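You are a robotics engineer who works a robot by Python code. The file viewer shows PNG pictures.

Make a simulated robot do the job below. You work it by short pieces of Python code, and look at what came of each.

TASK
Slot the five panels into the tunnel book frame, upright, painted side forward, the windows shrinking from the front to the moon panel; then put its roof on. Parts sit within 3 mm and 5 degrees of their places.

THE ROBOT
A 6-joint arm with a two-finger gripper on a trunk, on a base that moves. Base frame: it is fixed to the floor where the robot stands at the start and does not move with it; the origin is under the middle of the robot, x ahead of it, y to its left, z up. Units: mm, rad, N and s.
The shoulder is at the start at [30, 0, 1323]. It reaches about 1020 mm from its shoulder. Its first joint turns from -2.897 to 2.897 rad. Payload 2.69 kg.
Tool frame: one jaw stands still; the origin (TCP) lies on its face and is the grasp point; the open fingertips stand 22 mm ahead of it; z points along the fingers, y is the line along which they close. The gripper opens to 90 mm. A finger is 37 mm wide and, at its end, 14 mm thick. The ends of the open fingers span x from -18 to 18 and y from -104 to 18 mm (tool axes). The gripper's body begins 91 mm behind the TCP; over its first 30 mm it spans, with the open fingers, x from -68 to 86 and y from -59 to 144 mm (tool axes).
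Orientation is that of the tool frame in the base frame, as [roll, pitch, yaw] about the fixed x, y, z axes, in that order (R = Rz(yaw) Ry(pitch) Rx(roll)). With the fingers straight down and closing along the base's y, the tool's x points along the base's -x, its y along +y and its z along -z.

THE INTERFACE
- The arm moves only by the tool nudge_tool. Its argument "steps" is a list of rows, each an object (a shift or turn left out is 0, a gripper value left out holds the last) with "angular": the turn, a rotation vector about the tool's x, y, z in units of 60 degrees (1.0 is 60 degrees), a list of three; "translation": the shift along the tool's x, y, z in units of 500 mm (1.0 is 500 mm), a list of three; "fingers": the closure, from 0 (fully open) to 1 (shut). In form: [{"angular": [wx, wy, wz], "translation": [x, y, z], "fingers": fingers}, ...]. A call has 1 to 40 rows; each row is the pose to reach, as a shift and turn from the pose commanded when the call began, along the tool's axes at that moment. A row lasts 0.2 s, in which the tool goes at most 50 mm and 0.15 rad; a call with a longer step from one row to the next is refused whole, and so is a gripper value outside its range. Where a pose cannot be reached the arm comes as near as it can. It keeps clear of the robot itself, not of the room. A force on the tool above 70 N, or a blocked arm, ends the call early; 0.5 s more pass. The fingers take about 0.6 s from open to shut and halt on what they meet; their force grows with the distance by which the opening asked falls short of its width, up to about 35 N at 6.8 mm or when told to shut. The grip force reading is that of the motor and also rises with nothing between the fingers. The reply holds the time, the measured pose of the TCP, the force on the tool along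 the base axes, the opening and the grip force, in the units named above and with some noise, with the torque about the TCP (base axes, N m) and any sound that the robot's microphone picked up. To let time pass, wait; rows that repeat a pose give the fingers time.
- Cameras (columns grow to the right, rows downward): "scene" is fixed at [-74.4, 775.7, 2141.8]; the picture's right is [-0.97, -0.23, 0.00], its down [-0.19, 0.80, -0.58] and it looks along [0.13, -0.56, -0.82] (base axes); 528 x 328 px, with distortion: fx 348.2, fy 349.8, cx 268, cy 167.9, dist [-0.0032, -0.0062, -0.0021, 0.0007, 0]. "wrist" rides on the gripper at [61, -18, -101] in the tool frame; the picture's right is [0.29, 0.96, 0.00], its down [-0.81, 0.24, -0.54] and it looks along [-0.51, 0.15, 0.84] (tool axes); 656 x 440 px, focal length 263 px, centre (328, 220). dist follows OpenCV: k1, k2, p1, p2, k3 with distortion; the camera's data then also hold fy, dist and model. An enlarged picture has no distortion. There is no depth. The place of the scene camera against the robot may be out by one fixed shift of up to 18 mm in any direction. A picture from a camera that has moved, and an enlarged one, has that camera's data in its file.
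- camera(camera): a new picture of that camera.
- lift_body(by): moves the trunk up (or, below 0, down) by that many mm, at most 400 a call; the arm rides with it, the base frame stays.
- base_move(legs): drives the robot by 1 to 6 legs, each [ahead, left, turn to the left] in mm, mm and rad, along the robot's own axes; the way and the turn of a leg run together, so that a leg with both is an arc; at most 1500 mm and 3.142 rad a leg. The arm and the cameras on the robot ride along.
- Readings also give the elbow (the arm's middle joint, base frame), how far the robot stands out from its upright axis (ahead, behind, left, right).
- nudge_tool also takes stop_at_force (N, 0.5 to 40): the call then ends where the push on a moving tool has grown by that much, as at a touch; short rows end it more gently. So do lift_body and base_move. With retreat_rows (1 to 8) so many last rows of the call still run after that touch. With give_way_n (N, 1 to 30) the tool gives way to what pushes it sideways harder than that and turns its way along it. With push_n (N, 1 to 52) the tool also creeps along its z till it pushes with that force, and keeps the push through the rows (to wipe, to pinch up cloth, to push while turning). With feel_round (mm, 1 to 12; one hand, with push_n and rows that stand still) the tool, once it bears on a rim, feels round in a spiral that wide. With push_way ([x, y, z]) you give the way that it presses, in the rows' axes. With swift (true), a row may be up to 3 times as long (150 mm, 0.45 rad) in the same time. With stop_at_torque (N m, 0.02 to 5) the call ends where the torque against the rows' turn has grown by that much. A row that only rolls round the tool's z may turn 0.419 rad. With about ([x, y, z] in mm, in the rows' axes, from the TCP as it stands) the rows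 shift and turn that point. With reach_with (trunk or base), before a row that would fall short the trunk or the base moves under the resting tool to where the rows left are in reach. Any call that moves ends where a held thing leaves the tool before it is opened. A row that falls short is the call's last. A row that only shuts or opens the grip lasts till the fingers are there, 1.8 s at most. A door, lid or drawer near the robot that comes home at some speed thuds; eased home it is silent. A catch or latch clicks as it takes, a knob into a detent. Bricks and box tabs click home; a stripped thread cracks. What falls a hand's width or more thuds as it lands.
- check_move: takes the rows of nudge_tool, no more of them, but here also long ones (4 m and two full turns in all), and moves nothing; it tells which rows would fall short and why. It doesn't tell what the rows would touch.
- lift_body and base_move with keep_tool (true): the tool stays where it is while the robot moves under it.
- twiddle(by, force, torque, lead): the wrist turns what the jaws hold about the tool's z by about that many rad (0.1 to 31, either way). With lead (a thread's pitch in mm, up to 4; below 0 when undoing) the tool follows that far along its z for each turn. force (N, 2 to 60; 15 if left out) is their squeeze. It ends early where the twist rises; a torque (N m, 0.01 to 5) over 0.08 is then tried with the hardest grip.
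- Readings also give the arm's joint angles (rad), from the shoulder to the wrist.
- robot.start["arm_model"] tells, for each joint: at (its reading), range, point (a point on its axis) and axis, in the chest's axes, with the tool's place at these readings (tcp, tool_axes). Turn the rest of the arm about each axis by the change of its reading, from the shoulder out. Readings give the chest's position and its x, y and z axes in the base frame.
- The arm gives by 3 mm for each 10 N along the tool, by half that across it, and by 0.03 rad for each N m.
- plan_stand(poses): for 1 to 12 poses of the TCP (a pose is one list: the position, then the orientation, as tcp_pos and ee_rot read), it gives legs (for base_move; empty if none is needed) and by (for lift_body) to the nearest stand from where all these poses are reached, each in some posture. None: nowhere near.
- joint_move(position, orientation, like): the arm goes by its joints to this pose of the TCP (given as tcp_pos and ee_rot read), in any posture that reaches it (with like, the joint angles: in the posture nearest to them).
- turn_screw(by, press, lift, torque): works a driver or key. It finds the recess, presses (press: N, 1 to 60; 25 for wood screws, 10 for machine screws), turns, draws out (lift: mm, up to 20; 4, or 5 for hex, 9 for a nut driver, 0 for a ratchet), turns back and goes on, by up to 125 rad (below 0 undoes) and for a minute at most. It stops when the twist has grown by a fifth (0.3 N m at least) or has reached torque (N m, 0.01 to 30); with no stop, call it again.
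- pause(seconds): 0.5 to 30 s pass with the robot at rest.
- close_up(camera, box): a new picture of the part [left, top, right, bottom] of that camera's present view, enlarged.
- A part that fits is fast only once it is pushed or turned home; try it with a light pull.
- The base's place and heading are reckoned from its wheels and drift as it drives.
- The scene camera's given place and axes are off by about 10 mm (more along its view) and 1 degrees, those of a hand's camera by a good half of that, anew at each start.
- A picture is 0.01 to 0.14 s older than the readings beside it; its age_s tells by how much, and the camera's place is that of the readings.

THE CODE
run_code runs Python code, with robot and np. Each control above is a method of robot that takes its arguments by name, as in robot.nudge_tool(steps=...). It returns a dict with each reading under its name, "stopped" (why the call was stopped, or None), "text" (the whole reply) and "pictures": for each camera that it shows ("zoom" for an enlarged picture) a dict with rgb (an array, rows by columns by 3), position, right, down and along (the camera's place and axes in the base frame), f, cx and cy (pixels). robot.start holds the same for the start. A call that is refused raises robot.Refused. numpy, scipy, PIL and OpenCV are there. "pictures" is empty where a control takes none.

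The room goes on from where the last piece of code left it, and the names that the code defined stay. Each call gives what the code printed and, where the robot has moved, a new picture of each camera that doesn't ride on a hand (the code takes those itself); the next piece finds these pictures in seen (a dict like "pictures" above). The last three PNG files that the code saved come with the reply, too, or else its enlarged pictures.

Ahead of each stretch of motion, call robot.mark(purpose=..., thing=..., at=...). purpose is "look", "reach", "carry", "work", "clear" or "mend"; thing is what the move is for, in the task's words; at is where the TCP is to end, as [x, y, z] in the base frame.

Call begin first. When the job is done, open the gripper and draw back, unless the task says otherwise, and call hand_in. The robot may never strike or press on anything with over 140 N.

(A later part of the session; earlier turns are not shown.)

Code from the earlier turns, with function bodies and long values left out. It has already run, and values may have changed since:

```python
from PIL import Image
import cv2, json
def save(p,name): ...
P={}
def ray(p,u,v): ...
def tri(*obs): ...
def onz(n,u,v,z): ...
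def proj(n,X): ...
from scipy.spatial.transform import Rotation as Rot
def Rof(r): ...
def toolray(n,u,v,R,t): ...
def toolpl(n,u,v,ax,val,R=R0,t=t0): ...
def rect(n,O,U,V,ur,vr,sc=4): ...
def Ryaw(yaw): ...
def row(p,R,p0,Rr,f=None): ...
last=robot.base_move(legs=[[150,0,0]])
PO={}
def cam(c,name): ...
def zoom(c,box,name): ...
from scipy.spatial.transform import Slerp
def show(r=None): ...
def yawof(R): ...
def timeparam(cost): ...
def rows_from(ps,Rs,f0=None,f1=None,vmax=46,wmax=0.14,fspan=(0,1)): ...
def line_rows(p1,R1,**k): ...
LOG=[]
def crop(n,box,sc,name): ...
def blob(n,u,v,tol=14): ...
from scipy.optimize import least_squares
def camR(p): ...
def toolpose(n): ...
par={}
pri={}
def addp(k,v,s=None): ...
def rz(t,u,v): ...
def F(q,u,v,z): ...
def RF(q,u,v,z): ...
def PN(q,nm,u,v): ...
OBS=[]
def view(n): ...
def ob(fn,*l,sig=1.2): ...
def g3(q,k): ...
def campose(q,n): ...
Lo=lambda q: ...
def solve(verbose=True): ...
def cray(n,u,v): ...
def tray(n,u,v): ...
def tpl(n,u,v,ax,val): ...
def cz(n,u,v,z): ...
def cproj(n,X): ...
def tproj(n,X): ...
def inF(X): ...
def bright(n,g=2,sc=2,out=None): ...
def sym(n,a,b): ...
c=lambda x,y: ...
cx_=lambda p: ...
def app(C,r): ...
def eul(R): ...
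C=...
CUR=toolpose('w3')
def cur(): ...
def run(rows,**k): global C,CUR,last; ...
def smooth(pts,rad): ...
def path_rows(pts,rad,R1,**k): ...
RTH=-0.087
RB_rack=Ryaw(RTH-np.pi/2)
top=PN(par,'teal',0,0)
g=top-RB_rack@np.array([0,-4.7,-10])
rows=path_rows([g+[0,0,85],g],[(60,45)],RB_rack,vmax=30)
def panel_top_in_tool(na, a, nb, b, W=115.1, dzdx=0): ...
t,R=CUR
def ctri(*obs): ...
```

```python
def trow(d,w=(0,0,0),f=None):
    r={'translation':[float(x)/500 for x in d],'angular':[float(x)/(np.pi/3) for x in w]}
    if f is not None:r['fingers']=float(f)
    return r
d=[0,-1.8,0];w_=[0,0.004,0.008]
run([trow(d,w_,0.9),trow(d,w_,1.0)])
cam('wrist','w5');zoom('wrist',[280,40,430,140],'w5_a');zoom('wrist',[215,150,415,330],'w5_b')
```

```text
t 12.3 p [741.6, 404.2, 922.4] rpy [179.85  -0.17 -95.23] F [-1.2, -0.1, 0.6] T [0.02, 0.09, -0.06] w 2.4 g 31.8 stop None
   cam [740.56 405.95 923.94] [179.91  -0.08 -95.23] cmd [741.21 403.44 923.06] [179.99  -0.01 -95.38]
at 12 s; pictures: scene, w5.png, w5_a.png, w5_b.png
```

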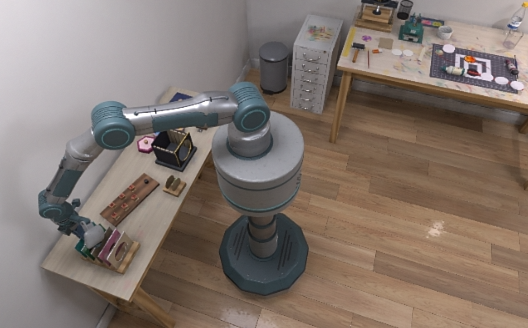

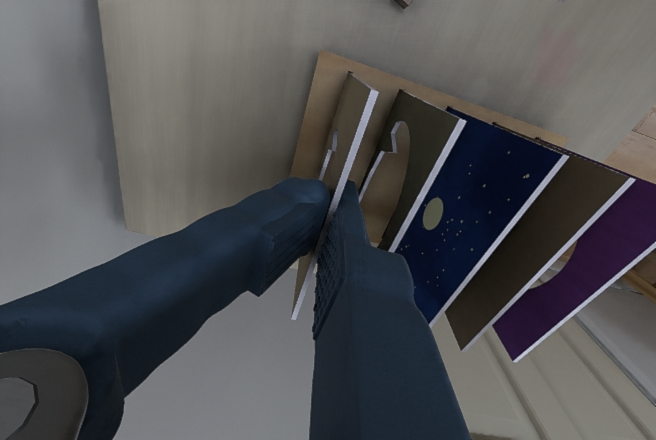

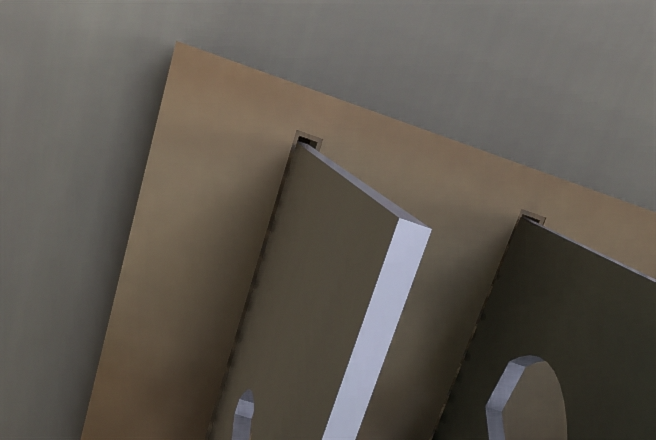

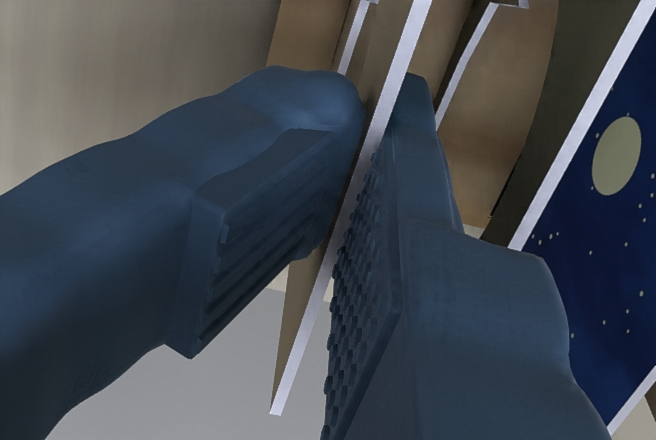

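```python
print(panel_top_in_tool('w5_a',(415.5,223),'w5_b',(275,414)))
def use_cmd():
    global CUR
    CUR=C
use_cmd()
RB_fr=Ryaw(par['fth']-np.pi/2)
tg=F(par,0,0,1048)
robot.mark(purpose='carry',thing='teal panel',at=list(F(par,0,0,932)))
p0=C[0]
rows=path_rows([[p0[0],p0[1],1090],[tg[0],tg[1],1090],tg],[(90,100),(70,38)],RB_fr,vmax=42);print(len(rows))
run(rows)
cam('wrist','w6');zoom('wrist',[280,20,420,114],'w6_a');zoom('wrist',[215,150,415,330],'w6_b')
```

```text
(array([ 57.48,   0.39, -10.38]), array([-57.62,   0.51, -10.38]))
18
t 17.0 p [597.5, -100.7, 1049.4] rpy [-179.85   -0.11  -97.86] F [-0.3, 1.2, -0.4] T [0.01, -0.02, -0.03] w 2.4 g 31.3 stop None
   cam [ 597.09  -99.05 1049.33] [-179.87   -0.12  -97.94] cmd [ 596.88 -101.73 1048.  ] [180.     0.   -97.95]
at 17 s; pictures: scene, w6.png, w6_a.png, w6_b.png
```

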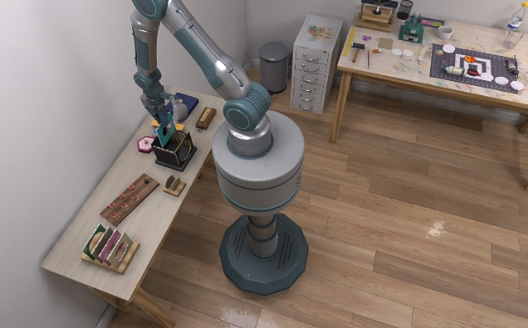

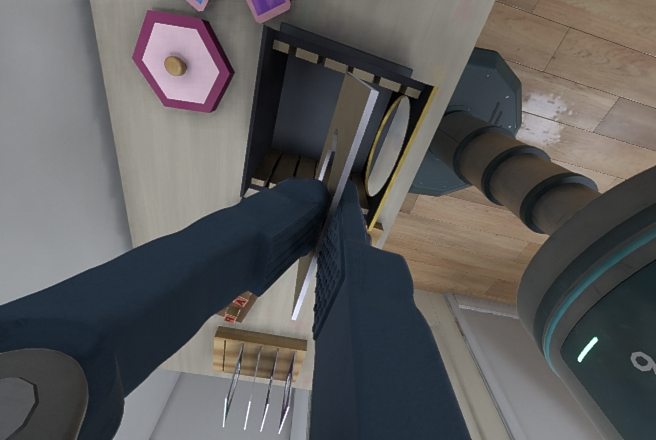

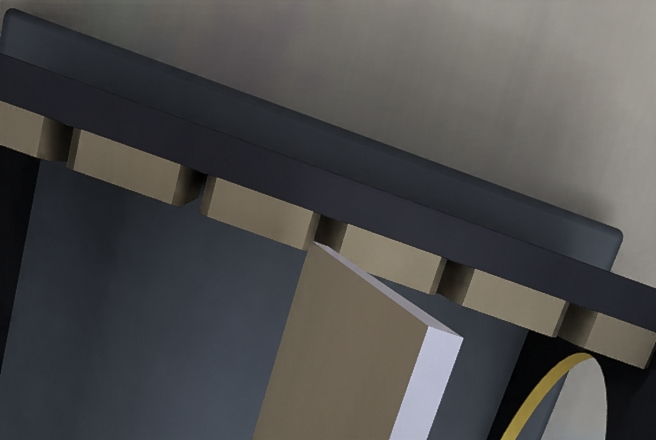

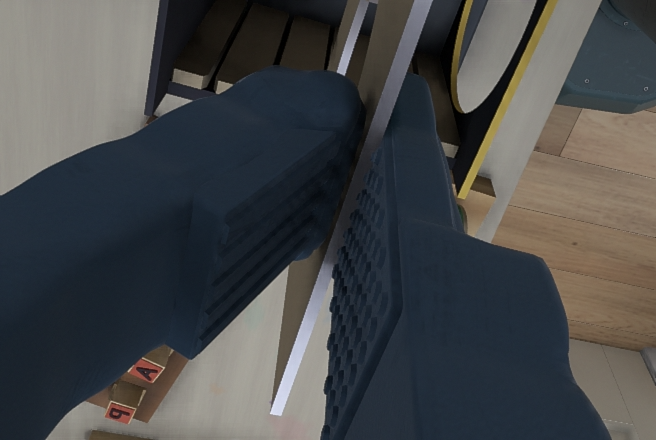

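```python
zoom('scene',[138,105,208,170],'s6');bright('s6',1.5,3)
zoom('wrist',[225,10,450,240],'w6_c');bright('w6_c',2,2)
crop('w6_a',(250,170,490,360),5,'t.png')
```

```text
at 17 s; pictures: w6_c.png, b_w6_c.png, t.png
```

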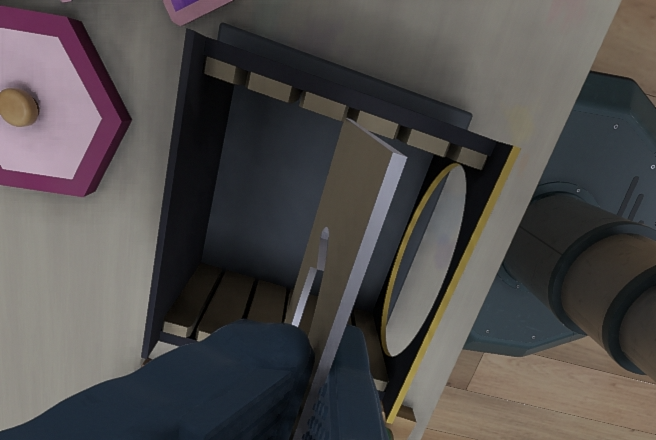

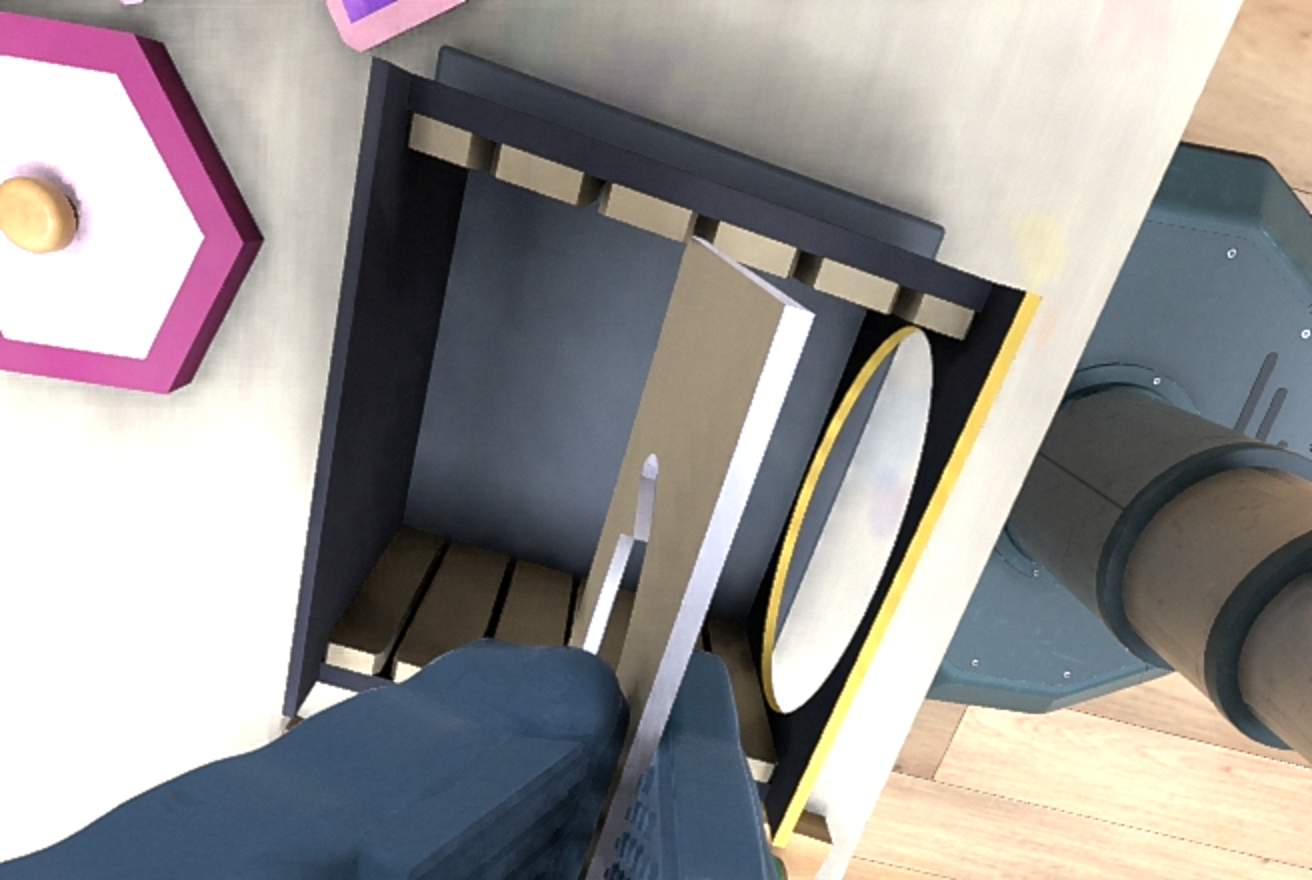

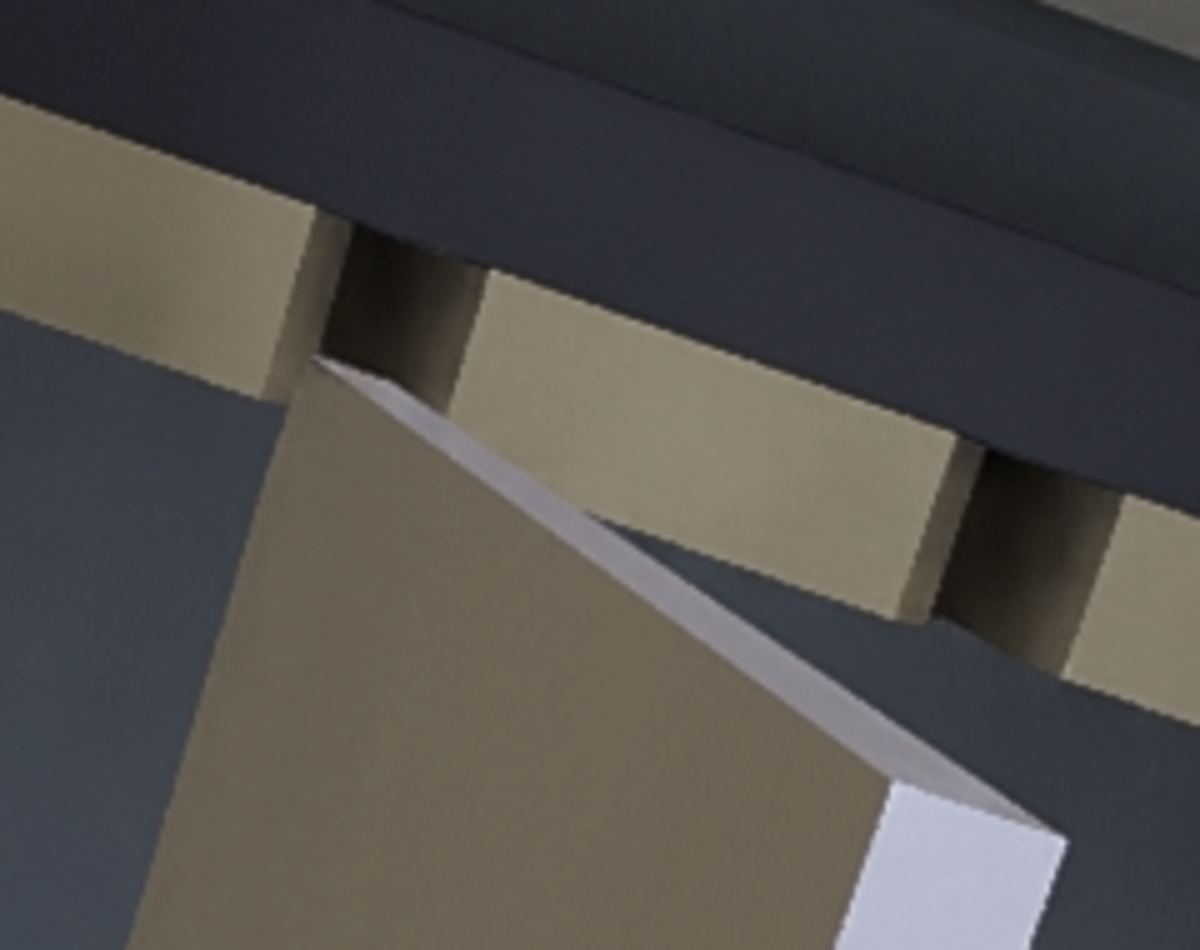

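View /workdir/runs/start0/b_s6.png

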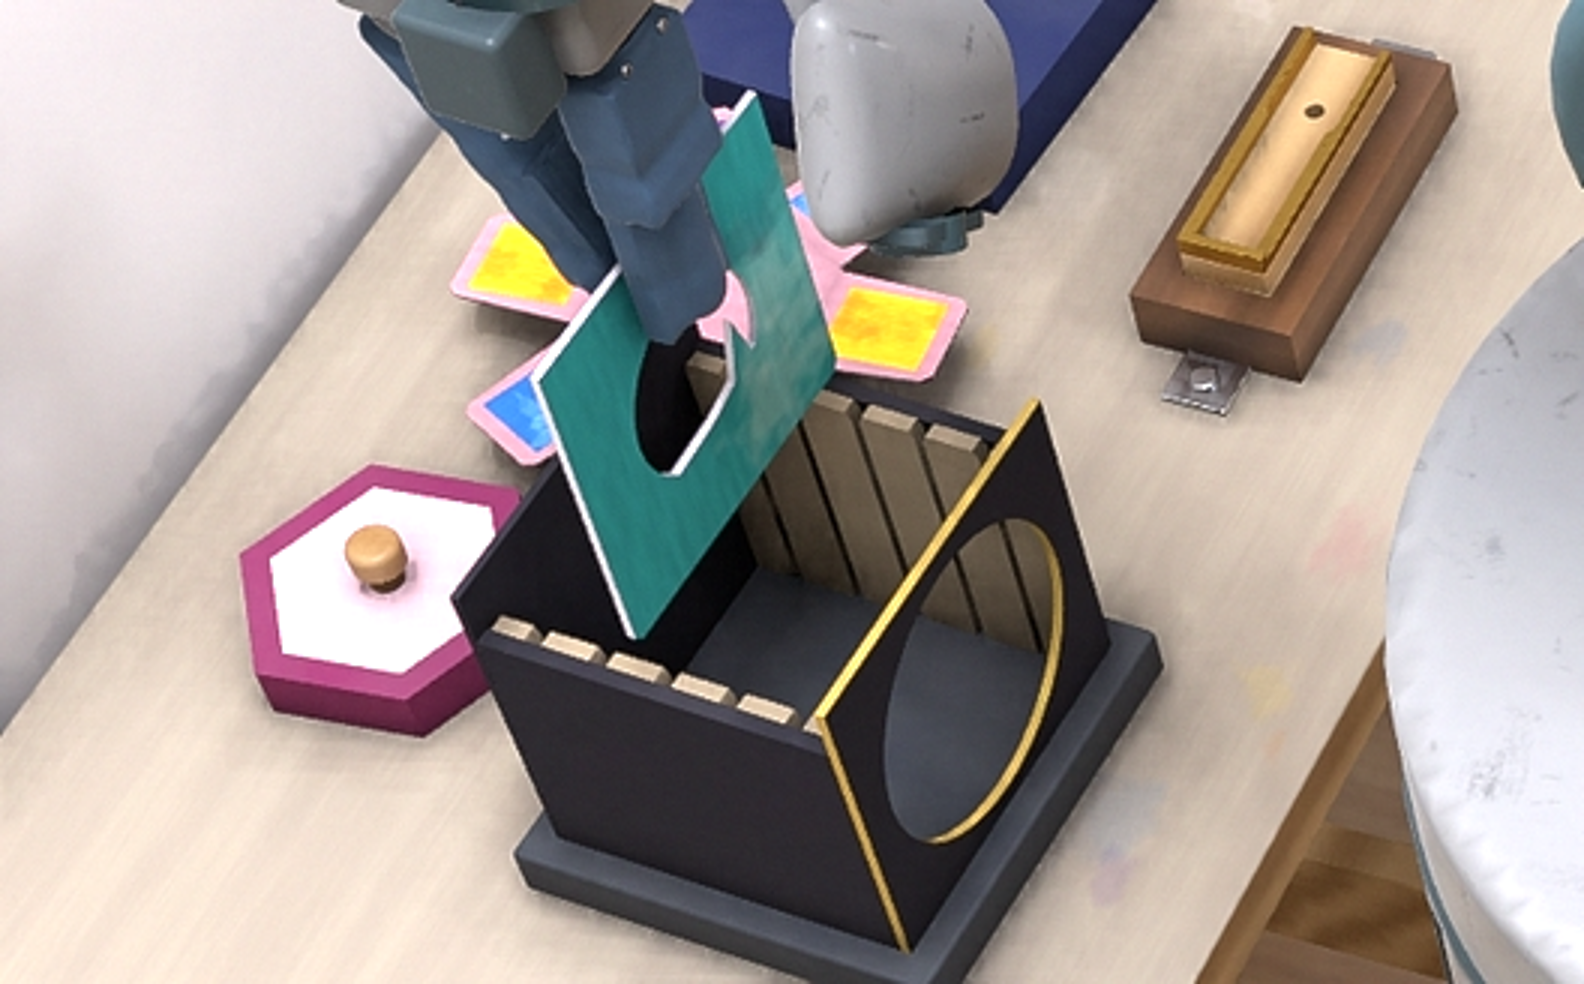

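```python
from scipy.ndimage import map_coordinates
for k in list(pri):
    if k[0]=='w' and k[1].isdigit() and k[2]=='t' and pri[k][1]<1: pri[k]=(0,0.9)
h2=lambda x,y:(x/2-.25,y/2-.25)
ob(lambda q:F(q,Lo(q),-q['W'],q['zt']),('w6_c',*h2(373,57)))
ob(lambda q:F(q,-Lo(q),-q['W'],q['zt']),('w6_c',*h2(1042,297)))
ob(lambda q:F(q,-q['Li'],-q['W'],q['zt']),('w6_c',*h2(1027,291)))
ob(lambda q:F(q,-q['Li'],q['W'],q['zt']),('w6_c',*h2(772,843)),('w6_b',458,197))
ob(lambda q:F(q,Lo(q),q['W'],q['zt']),('w6_c',*h2(283,714)),('w6_b',144,114))
for i,s_ in [(4,(127,167)),(3,(260,212)),(1,(514,302))]:
    c,mm=blob('w6_a',*s_,tol=24);print(c,mm.sum())
    ob(lambda q,i=i:F(q,(i-2.5)*q['pitch'],-q['rv'],q['zr']),('w6_a',*c),sig=1)
solve()
# panel height from the scene picture
def cplane(n,u,v,X0,N):
    o,d=cray(n,u,v);return o+d*((X0-o)@N)/(d@N)
N=rz(par['fth'],1,0)
for uv in [(541,381),(639,638),(756,93),(838,368)]:print(inF(cplane('s6',uv[0]/3-.33,uv[1]/3-.33,F(par,-1.5,0,0),N)))
def vpose(n):
    t,R=toolpose(n);vw=view(n);return t+g3(par,vw+'t'),Rot.from_rotvec(g3(par,vw+'r')).as_matrix()@R
t,R=vpose('w6');print(inF(t),eul(R),np.degrees(par['fth']))
c5=lambda x,y:(250+x/5-.4,170+y/5-.4)
print(panel_top_in_tool('w6_a',c5(980,808),'w6_b',(275,414)))
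for z in (100,104,108):
    b=tpl('w6_a',*c5(351,366),2,z);print(b,inF(t+R@b))
for uv in [(316,205),(491,267),(258,398)]:print(inF(cz('w6_a',*c5(*uv),par['zr'])))
```

```text
(np.float64(126.42509932227156), np.float64(166.61930357560178)) 4279
(np.float64(315.46063707993807), np.float64(343.9374368644353)) 29698
(np.float64(512.9660694896851), np.float64(302.4109663409338)) 3684
rms 8.947499039348727
big ('w6_a', np.float64(315.46063707993807), np.float64(343.9374368644353)) [ -54.76 -129.61]
wtx=1.887±1, wrx=0.01135±0.0012, stx=0.197±5.7, srx=0.002815±0.003, wty=2.852±1.1, wry=0.004645±0.0014, sty=2.442±7.4, sry=-0.008086±0.0036, wtz=-0.0675±3.9, wrz=0.0007171±0.0021, stz=-0.09069±7.6, srz=-0.001134±0.0027, wf=1±0.0017, sf=0.9986±0.0072, fx=596.2±1, fy=-101.8±0.94, fth=-0.1395±0.002, pitch=21.91±0.077, rv=55.64±0.19, zr=922.9±4, zt=942.7±4, zf=826.8±4.1, Li=59.26±0.21, tw=3.048±0.16, W=64.22±0.22, rd=5.766±0.33, rx=692.4±1.7, ry=-418.4±1.5, rth=-0.1632±0.0027, ra=65.87±0.37, rb=67.82±0.34, rzt=831.9±4.4, ztab=806.5±4.4, tealx=744.1±1.4, tealy=404.7±1.3, tealth=-0.09291±0.0029, greenx=708.4±1.4, greeny=408.1±1.3, greenth=-0.09075±0.0047, moonx=667.1±1.4, moony=412.0±1.3, moonth=-0.09076±0.0034, pinkx=637.1±1.4, pinky=414.8±1.2, pinkth=-0.09015±0.0046, tanx=601.3±1.4, tany=418.1±1.2, tanth=-0.08816±0.0059, pz=933.5±4, pw=57.55±0.21, pt=1.233±0.047, w2tx=-0.4651±0.56, w2rx=-0.0005006±0.0012, w2ty=-0.01573±0.57, w2ry=-0.0001827±0.0012, w2tz=-0.4243±0.47, w2rz=-0.0001168±0.001, w1tx=-0.2882±0.87, w1rx=-0.0003953±0.0013, w1ty=0.1139±0.84, w1ry=-0.0005284±0.0013, w1tz=-0.1225±0.58, w1rz=-0.0005439±0.0011, w0tx=2.987±1.2, w0rx=0.0007536±0.0011, w0ty=0.1984±1, w0ry=-0.0004355±0.0013, w0tz=0.06317±0.64, w0rz=0.003732±0.0013, w3tx=1.092±0.76, w3rx=-0.0004241±0.0015, w3ty=0.08566±0.64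, w3ry=-0.0002547±0.0015, w3tz=-0.9484±0.71, w3rz=0.000338±0.0014, w4tx=-0.9494±0.79, w4rx=0.0001061±0.0015, w4ty=0.4288±0.67, w4ry=-4.962e-05±0.0015, w4tz=1.015±0.69, w4rz=8.48e-05±0.0014, w6tx=0.1882±0.57, w6rx=-0.0003463±0.0015, w6ty=-0.3995±0.58, w6ry=-7.541e-05±0.0015, w6tz=0.263±0.5, w6rz=-0.0001379±0.0012
[  -1.5    58.81 1058.78]
[ -1.5   61.21 949.72]
[  -1.5   -55.69 1059.77]
[ -1.5  -51.53 947.25]
[   0.71    2.44 1049.59] [-179.87   -0.14  -97.95] -7.995431419362621
(array([ 58.  ,   0.72, -10.37]), array([-57.1 ,   0.69, -10.37]))
[ 57.45  -1.4  100.  ] [  2.39 -55.26 949.74]
[ 57.35  -1.13 104.  ] [  2.13 -55.17 945.74]
[ 57.24  -0.86 108.  ] [  1.86 -55.07 941.74]
[  3.15 -58.52 922.89]
[ -2.77 -58.52 922.89]
[  3.2  -52.88 922.89]
at 17 s; pictures: none, as the robot has not moved
```

```python
OBS[:]=[o for o in OBS if not(o[1]=='w6_a' and o[3]>340)]
solve(False)
PH=111.
def panel_frame(tn,tf,bn):
    ex=(tn-tf)/np.linalg.norm(tn-tf);ez=bn-tn;ez=ez-ex*(ez@ex);ez/=np.linalg.norm(ez)
    return (tn+tf)/2,np.stack([ex,np.cross(ez,ex),ez],1)
def panel_in_tool(A,B,Cc,W=115.1):
    rs=[tray(*x) for x in (A,B,Cc)]
    def pts(s):return [o+d*k for (o,d),k in zip(rs,s)]
    def res(s):
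        a,b,c=pts(s);return [np.linalg.norm(a-b)-W,np.linalg.norm(a-c)-PH,(a-b)@(c-a)/W]
    s=least_squares(res,[91,150,202]).x;a,b,c=pts(s);print('panel in tool',a,b,c);return panel_frame(a,b,c)
def slot_target(i,zb,PT,side):
    Rp=Ryaw(par['fth']+side*np.pi/2);top=F(par,(i-3)*par['pitch'],0,zb+PH)
    R=Rp@PT[1].T;return top-R@PT[0],R
def report(pose,PT,i):
    t,R=pose;o,Rp=PT
    for nm,x,z in [('bot near',57.55,PH),('bot far',-57.55,PH),('top mid',0,0)]:
        print(nm,inF(t+R@(o+Rp@[x,0,z]))-[(i-3)*par['pitch'],0,0])
PT=panel_in_tool(('w6_a',*c5(980,808)),('w6_b',275,414),('w6_a',*c5(351,366)))
CUR=vpose('w6');report(CUR,PT,3)
tg=slot_target(3,par['zr']+4,PT,-1);print(tg[0],eul(tg[1]))
run(line_rows(*tg,vmax=25))
zoom('wrist',[280,20,420,114],'w7_a');zoom('wrist',[215,10,460,255],'w7_c')
```

```text
rms 0.4603382585183922
panel in tool [57.86  0.83 -9.79] [-57.23   0.73 -10.36] [ 57.31  -1.31 101.19]
bot near [  2.13 -55.18 948.46]
bot far [  2.19  59.92 948.76]
top mid [  -0.25    2.08 1059.58]
[ 596.96 -101.51 1027.78] [178.89  -0.29 -97.92]
t 18.6 p [595.8, -102.5, 1027.5] rpy [178.99   0.11 -97.8 ] F [0.7, -0.7, 0.4] T [0.0, -0.12, 0.04] w 2.4 g 31.2 stop None
   cam [ 594.71 -102.75 1026.57] [179.08  -0.03 -97.78] cmd [ 596.58 -103.76 1026.27] [178.76  -0.15 -97.91]
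at 19 s; pictures: scene, w7_a.png, w7_c.png
```

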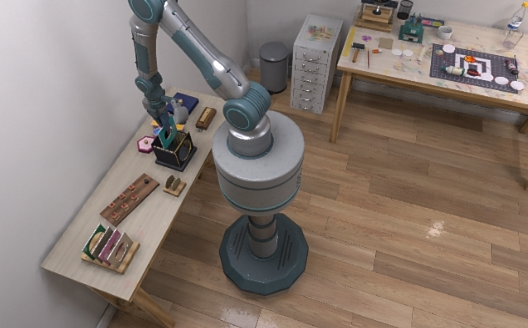

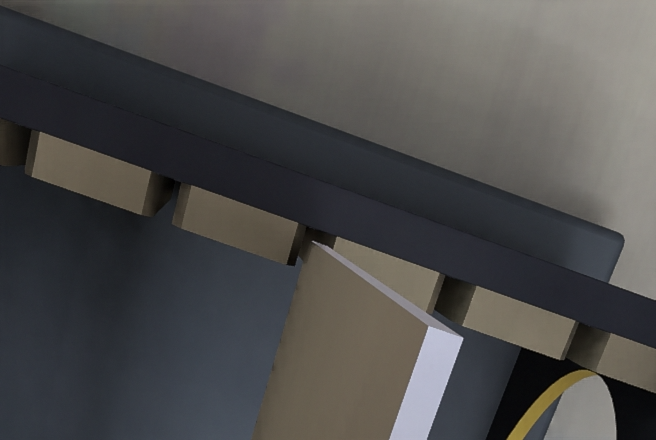

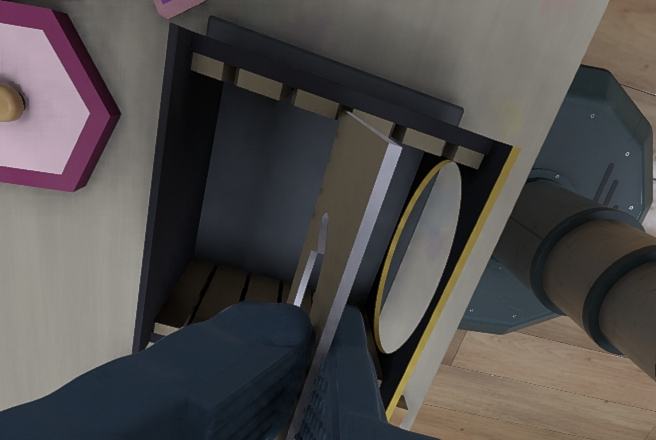

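```python
def frame_edges(side):
    q=par;E=[];vo=q['rv']+q['rd']/2;vi=q['rv']-q['rd']/2;s=side;hl=q['pitch']/2-2.97;z=q['zr']
    # each edge: ends and a point on the brighter side
    for i in range(1,5):
        u=(i-2.5)*q['pitch'];c=F(q,u,s*q['rv'],z)
        E+=[(F(q,u-hl+1,s*vo,z),F(q,u+hl-1,s*vo,z),c,6),(F(q,u-hl+1,s*vi,z),F(q,u+hl-1,s*vi,z),c,4),(F(q,u-hl,s*(vi+1),z),F(q,u-hl,s*(vo-1),z),c,4),(F(q,u+hl,s*(vi+1),z),F(q,u+hl,s*(vo-1),z),c,4)]
    W=q['W'];z=q['zt'];m=-q['Li']-q['tw']/2;c=F(q,m,0,z)
    E+=[(F(q,-q['Li'],-W+3,z),F(q,-q['Li'],W-3,z),c,25)]
    for sg in (-1,1):E+=[(F(q,m-.7,sg*W,z),F(q,m+.7,sg*W,z),c,2)]
    E+=[(F(q,Lo(q),-W+3,z),F(q,Lo(q),W-3,z),F(q,80,0,z),25)]
    return E
def fit_view(ns,side,pose0=None,out='fit.png',edges=None):
    t0_,R0_=pose0 or toolpose(ns[0]);E=edges or frame_edges(side)
    G={n:cv2.GaussianBlur(np.asarray(P[n]['rgb']).astype(np.float32)@np.array([.5,.45,.05],np.float32),(0,0),0.8) for n in ns}
    def pose(x):return t0_+x[:3],Rot.from_rotvec(x[3:]).as_matrix()@R0_
    def pr(n,X,x):
        t,R=pose(x);return tproj(n,(X-t)@R)
    x=np.zeros(6)
    for it,rng in enumerate([4.0,2.0,0.8,0.5]):
        M=[]
        for n in ns:
            Xs=[];Us=[];Ns=[];H,Wd=G[n].shape;rp=max(2.5,rng*P[n]['f']/175)
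            for a,b,c,k in E:
                X=a+(b-a)*np.linspace(0,1,k)[:,None];uv=pr(n,X,x);tt=uv[-1]-uv[0];tt/=np.linalg.norm(tt);nn=np.array([-tt[1],tt[0]])
                if (pr(n,c,x)-uv[0])@nn<0:nn=-nn
                for Xi,u in zip(X,uv):
                    if not(4<u[0]<Wd-4 and 4<u[1]<H-4):continue
                    s=np.arange(-rp-1,rp+1.01,.25);pr_=np.mean([map_coordinates(G[n],[u[1]+s*nn[1]+j*tt[1],u[0]+s*nn[0]+j*tt[0]],order=1,mode='nearest') for j in(-2,-1,0,1,2)],0)
                    g=(pr_[4:]-pr_[:-4]);j=g.argmax()
                    if g[j]<2.5 or j in(0,len(g)-1):continue
                    Xs.append(Xi);Us.append(u+nn*s[j+2]);Ns.append(nn)
            if Xs:M.append((n,np.array(Xs),np.array(Us),np.array(Ns)))
        def res(x):
            return np.concatenate([((pr(n,X,x)-U)*N).sum(1)/(P[n]['f']/175*0.15) for n,X,U,N in M])
        sg=np.array([3,3,1.5,.001,.001,.003])*(0.3 if it<2 else 0.7)
        for _ in range(8):
            r=res(x);w=1/np.sqrt(1+(r/(rng*2))**2)
            x=least_squares(lambda y:np.r_[res(y)*w,y/sg],x,x_scale=sg).x
    r=res(x);print('fit n',len(r),'inl',(np.abs(r)<2).sum(),'med mm',np.median(np.abs(r))*.15,'dx',x[:3],np.degrees(x[3:]))
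    n=ns[-1];im=cv2.resize(np.clip(np.asarray(P[n]['rgb'])*1.7,0,255).astype(np.uint8),None,fx=2,fy=2,interpolation=cv2.INTER_CUBIC)
    for a,b,c,k in E:
        u=pr(n,np.array([a,b]),x)*2+.5;cv2.line(im,tuple(np.round(u[0]).astype(int).tolist()),tuple(np.round(u[1]).astype(int).tolist()),(255,0,0),1)
    Image.fromarray(im).save(out)
    return pose(x)
v6=fit_view(['w6_a','w6_c'],-1);report(v6,PT,3)
v7=fit_view(['w7_a','w7_c'],-1);report(v7,PT,3)
```

```text
fit n 194 inl 193 med mm 0.06460170727476751 dx [ 0.08 -0.46  0.3 ] [ 0.   -0.01  0.03]
bot near [  2.13 -55.25 948.56]
bot far [  2.1   59.85 948.9 ]
top mid [  -0.29    1.98 1059.7 ]
fit n 183 inl 178 med mm 0.07537800323570497 dx [1.19 1.38 0.62] [ 0.03 -0.01 -0.06]
bot near [ -0.65 -57.05 925.99]
bot far [ -0.82  58.05 926.57]
top mid [  -1.1    -0.06 1037.28]
at 19 s; pictures: fit.png
```

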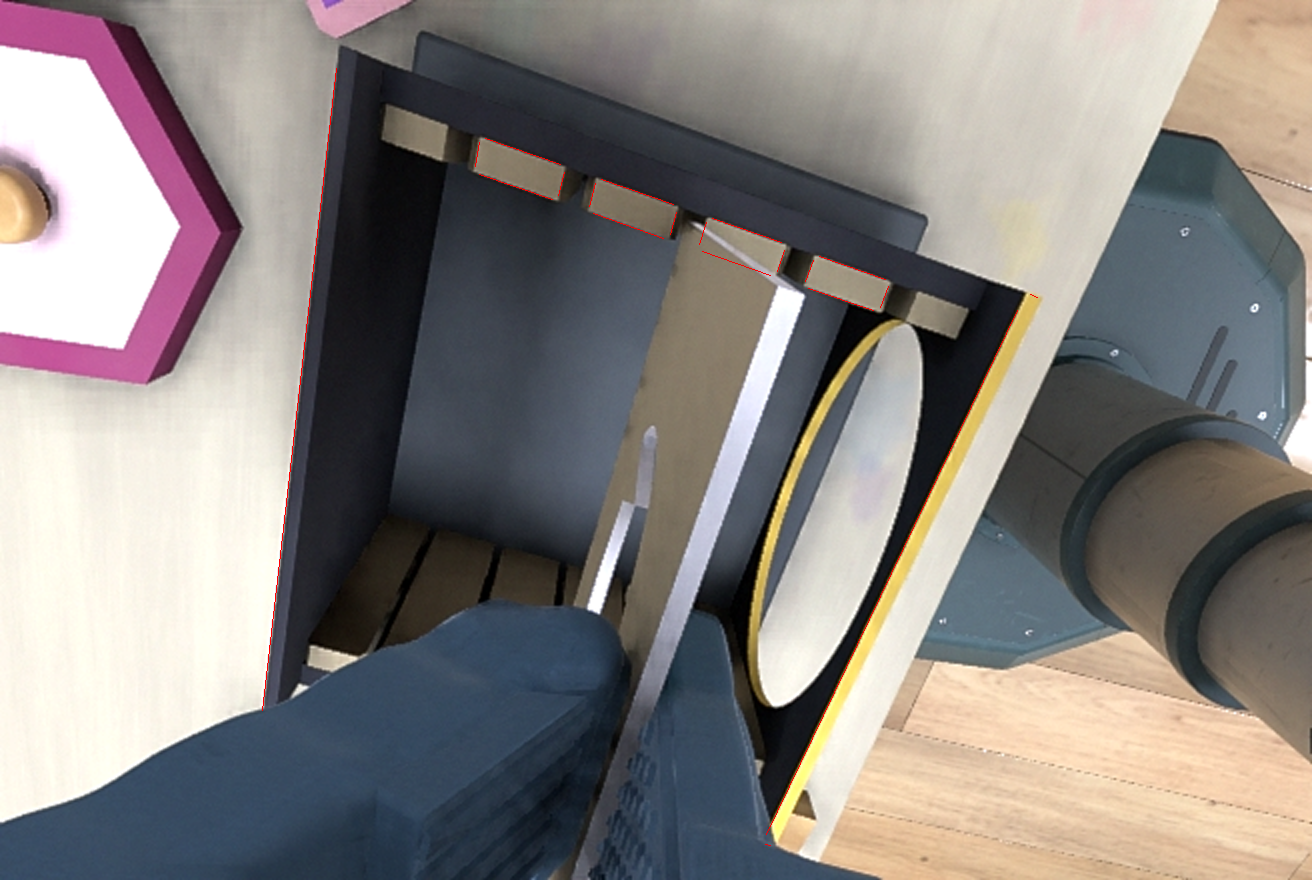

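```python
CUR=v7
tg=slot_target(3,par['zf']-0.5,PT,-1)
mid=slot_target(3,par['zr']+1,PT,-1)
def insert_rows(mid,tg,n=5):
    p0,Rr=CUR
    return [row(mid[0],mid[1],p0,Rr)]+[row(mid[0]+(tg[0]-mid[0])*k/n,tg[1],p0,Rr) for k in range(1,n+1)]
run(insert_rows(mid,tg),stop_at_force=7);print(last['text'])
zoom('wrist',[260,20,460,154],'w8_a');zoom('wrist',[110,0,590,400],'w8_c');zoom('scene',[138,105,208,175],'s8')
```

```text
t 23.4 p [597.1, -104.6, 930.2] rpy [178.71  -0.46 -97.86] F [0.6, -0.2, 1.0] T [0.07, -0.09, -0.03] w 2.4 g 31.4 stop stopped in row 6: the force on the tool changed by as much as was asked; the commanded pose now lies on the row's line, as far along as the tool got
   cam [ 596.04 -102.94  931.52] [178.72  -0.48 -97.84] cmd [ 597.04 -104.09  926.22] [178.57  -0.44 -97.99]
time: 23.4
tcp_pos: [597.1, -104.6, 930.2]
ee_rot: [3.119, -0.008, -1.708]
wrist_force: [0.6, -0.2, 1.0]
ft_torque: [0.07, -0.09, -0.03]
width: 2.4
grip_force: 31.4
joint angles: [0.246, 0.918, 0.0, 2.11, -0.077, 0.131, -1.599]
elbow: [519.7, -84.4, 1538.7]
joints allow a turn about the tool's z of: [4.538, -1.396]
trunk travel left (down, up): [-392.0, 148.0]
robot x, y, heading: [154.3, 5.7, 0.004]
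stands out: [509.0, 270.0, 270.0, 270.0]
chest position: [157.4, -0.8, 1322.5]
chest axes: [[1.0, 0.0044, -0.0031], [-0.0044, 1.0, 0.0007], [0.0031, -0.0007, 1.0]]
stopped in row 6: the force on the tool changed by as much as was asked; the commanded pose now lies on the row's line, as far along as the tool got
at 23 s; pictures: scene, w8_a.png, w8_c.png, s8.png
```

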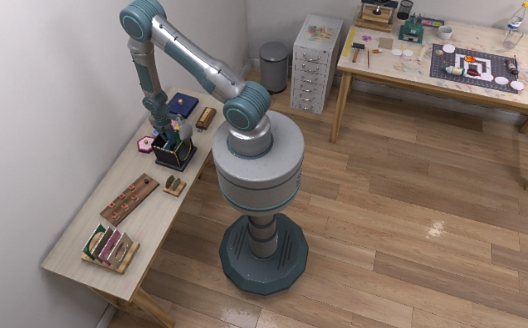

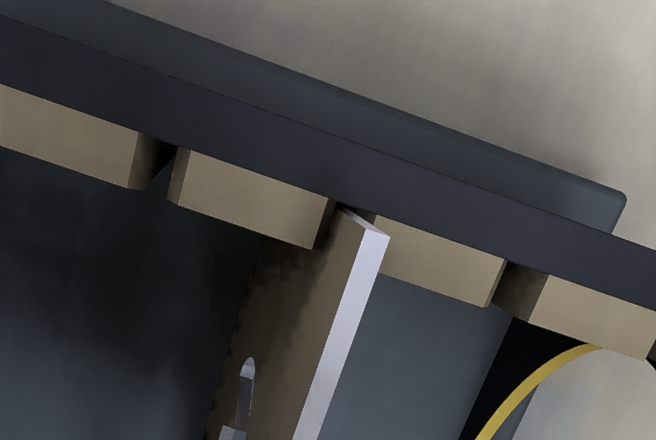

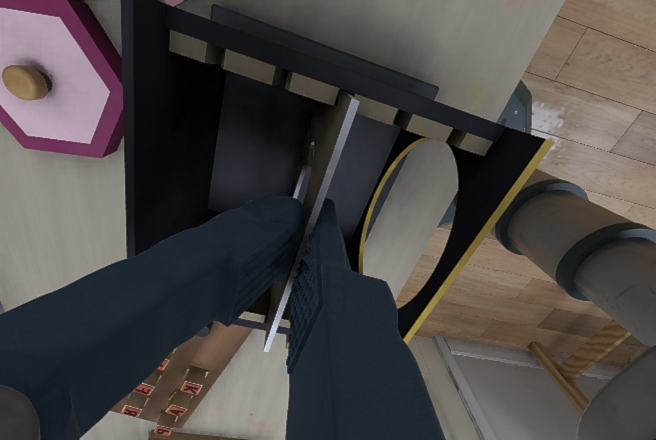

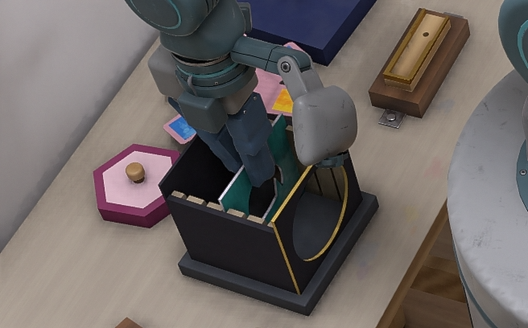

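```python
v8=fit_view(['w8_a','w8_c'],-1);report(v8,PT,3);print(par['zt'],par['zf'],par['zr'])
print(panel_top_in_tool('w8_a',(378,232.5),'w8_c',(267.5,351)))
zoom('scene',[148,122,204,172],'s8b');bright('s8b',1.8,3)
```

```text
fit n 160 inl 149 med mm 0.12182294944519284 dx [ 0.78  1.31 -0.26] [ 0.01 -0.01 -0.05]
bot near [ -0.38 -58.02 830.54]
bot far [ -0.44  57.08 830.17]
top mid [ -0.09  -0.11 941.36]
942.7423822761984 826.7392367263443 922.8703760732649
(array([ 57.87,   0.84, -10.12]), array([-57.23,   1.76, -10.12]))
at 23 s; pictures: fit.png, s8b.png, b_s8b.png
```

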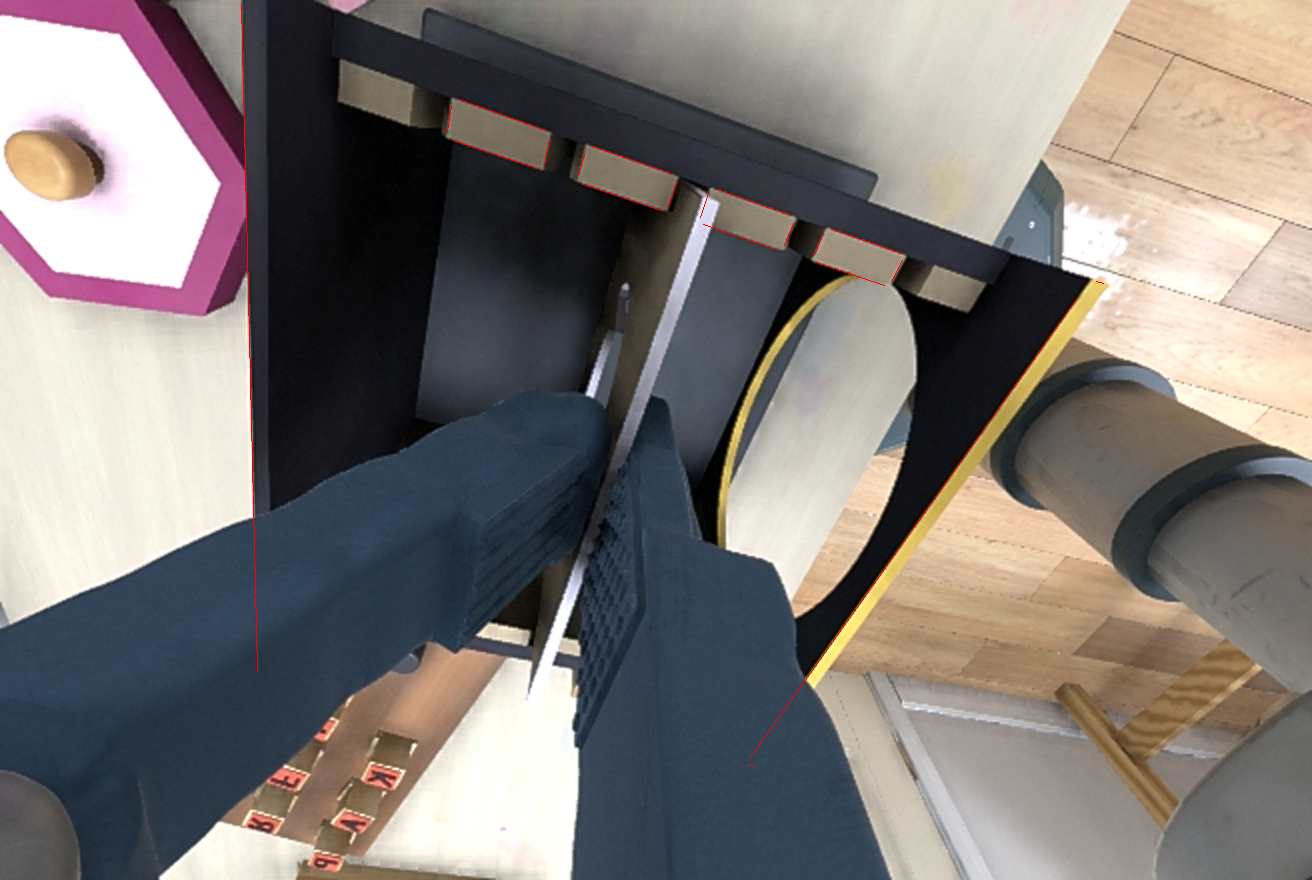

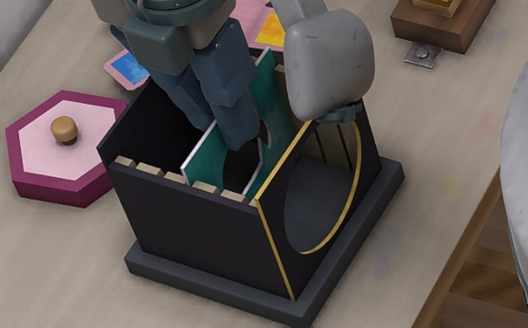

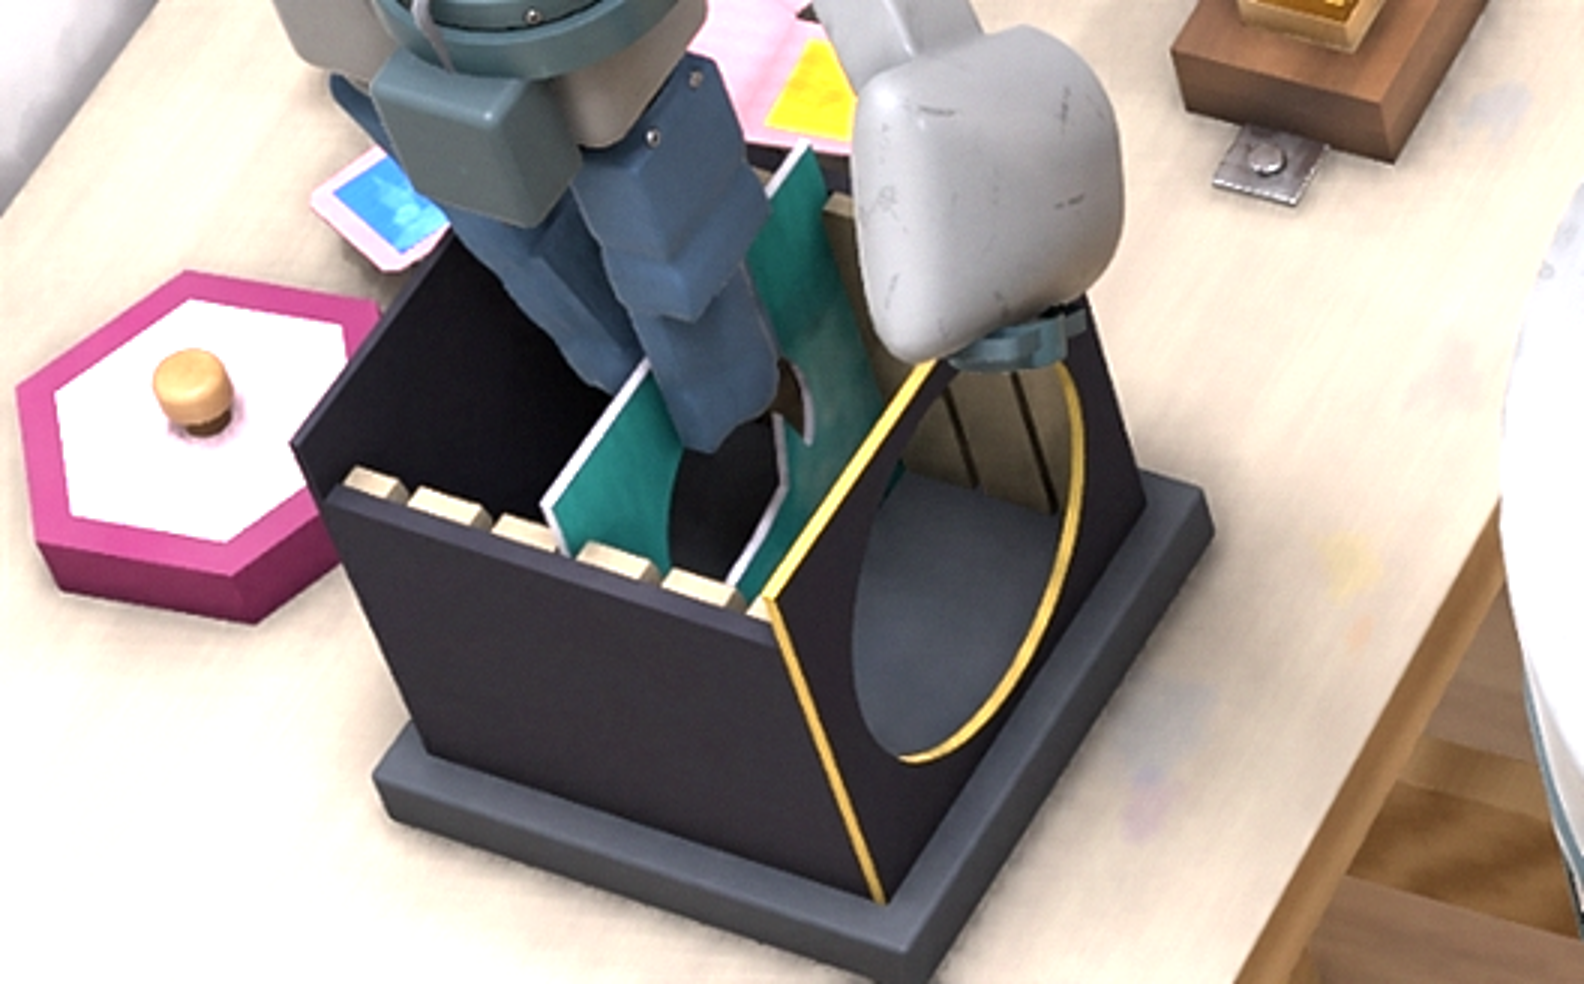

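```python
for uv in [(365,110),(356,88),(335,72),(272,66),(215,95)]:print(uv,tpl('w5_b',*uv,0,15),tpl('w5_b',*uv,0,12))
for uv in [(326,240),(305,258)]:print(uv,tpl('w5_b',*uv,0,-15),tpl('w5_b',*uv,0,-12))
PH=113.5
C=v8;use_cmd()
RTH=-0.090
RB_rack=Ryaw(RTH-np.pi/2);RA_rack=Ryaw(RTH+np.pi/2)
fo=1-12/90.1
robot.mark(purpose='clear',thing='teal panel',at=list(C[0]+[0,0,60]))
run([trow([0,0.5,0],f=fo)])
use_cmd()
top=PN(par,'pink',0,0);g=top-RB_rack@np.array([0,-4.0,-9]);print(g)
robot.mark(purpose='reach',thing='pink panel',at=list(g))
p0=C[0]
rows=path_rows([[p0[0],p0[1],1030],[g[0],g[1],1030],g],[(50,90),(90,50)],RB_rack,vmax=42);print(len(rows))
print(np.array([app(C,r)[0] for r in rows]))
```

```text
(365, 110) [15.   -0.79 -1.46] [12.    0.12  4.79]
(356, 88) [15.   -2.52  6.45] [12.   -1.73 13.2 ]
(335, 72) [15.   -6.7  10.93] [12.   -6.17 17.97]
(272, 66) [ 15.   -18.15   5.85] [ 12.   -18.34  12.56]
(215, 95) [ 15.   -25.11 -10.48] [ 12.   -25.74  -4.79]
(326, 240) [-15.     0.31  -0.68] [-12.    -0.28  -4.56]
(305, 258) [-15.    -3.4   -7.52] [-12.    -3.85 -11.12]
t 24.8 p [597.8, -103.8, 931.1] rpy [178.76  -0.4  -97.86] F [0.9, -0.5, 0.2] T [0.02, 0.01, -0.01] w 11.8 g 0.0 stop None
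   cam [ 597.31 -102.84  931.85] [178.78  -0.43 -97.98] cmd [ 596.33 -101.56  931.28] [178.72  -0.47 -97.89]
[633.13 415.25 924.56]
18
[[ 596.33 -101.56  947.15]
 [ 596.33 -101.56  978.91]
 [ 597.57  -84.13 1014.33]
 [ 600.31  -45.59 1027.78]
 [ 603.24   -4.51 1030.  ]
 [ 606.17   36.66 1030.  ]
 [ 609.1    77.84 1030.  ]
 [ 612.04  119.02 1030.  ]
 [ 614.97  160.19 1030.  ]
 [ 617.9   201.37 1030.  ]
 [ 620.83  242.54 1030.  ]
 [ 623.76  283.72 1030.  ]
 [ 626.7   324.9  1030.  ]
 [ 629.61  365.87 1026.64]
 [ 632.26  402.99 1010.09]
 [ 633.13  415.25  972.19]
 [ 633.13  415.25  940.43]
 [ 633.13  415.25  924.56]]
at 25 s; pictures: scene
```

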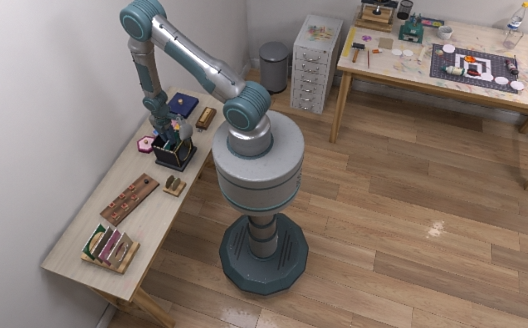

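```python
def timeparam(cost,up=2.6,dn=4.5):
    L=cost[-1];n=max(1,int(np.ceil(L)))
    if L<2:dn=2.6
    while True:
        k=np.arange(n);v=np.minimum(1,np.minimum((k+1)/up,(n-k)/dn))
        if v.sum()>=L:break
        n+=1
    return np.cumsum(v)/v.sum()*L
rows=path_rows([[p0[0],p0[1],1025],[g[0],g[1],1025],g],[(45,90),(90,45)],RB_rack,vmax=44);print(len(rows))
run(rows)
cam('wrist','w9');zoom('wrist',[280,40,430,140],'w9_a');zoom('wrist',[215,150,415,330],'w9_b')
```

```text
18
t 29.6 p [635.0, 412.5, 924.8] rpy [179.79   0.   -95.34] F [0.1, -0.7, -0.3] T [0.01, -0.01, 0.0] w 11.8 g 0.0 stop None
   cam [634.21 413.65 925.25] [179.83  -0.1  -95.22] cmd [633.13 415.25 924.56] [-180.      0.    -95.16]
at 30 s; pictures: scene, w9.png, w9_a.png, w9_b.png
```

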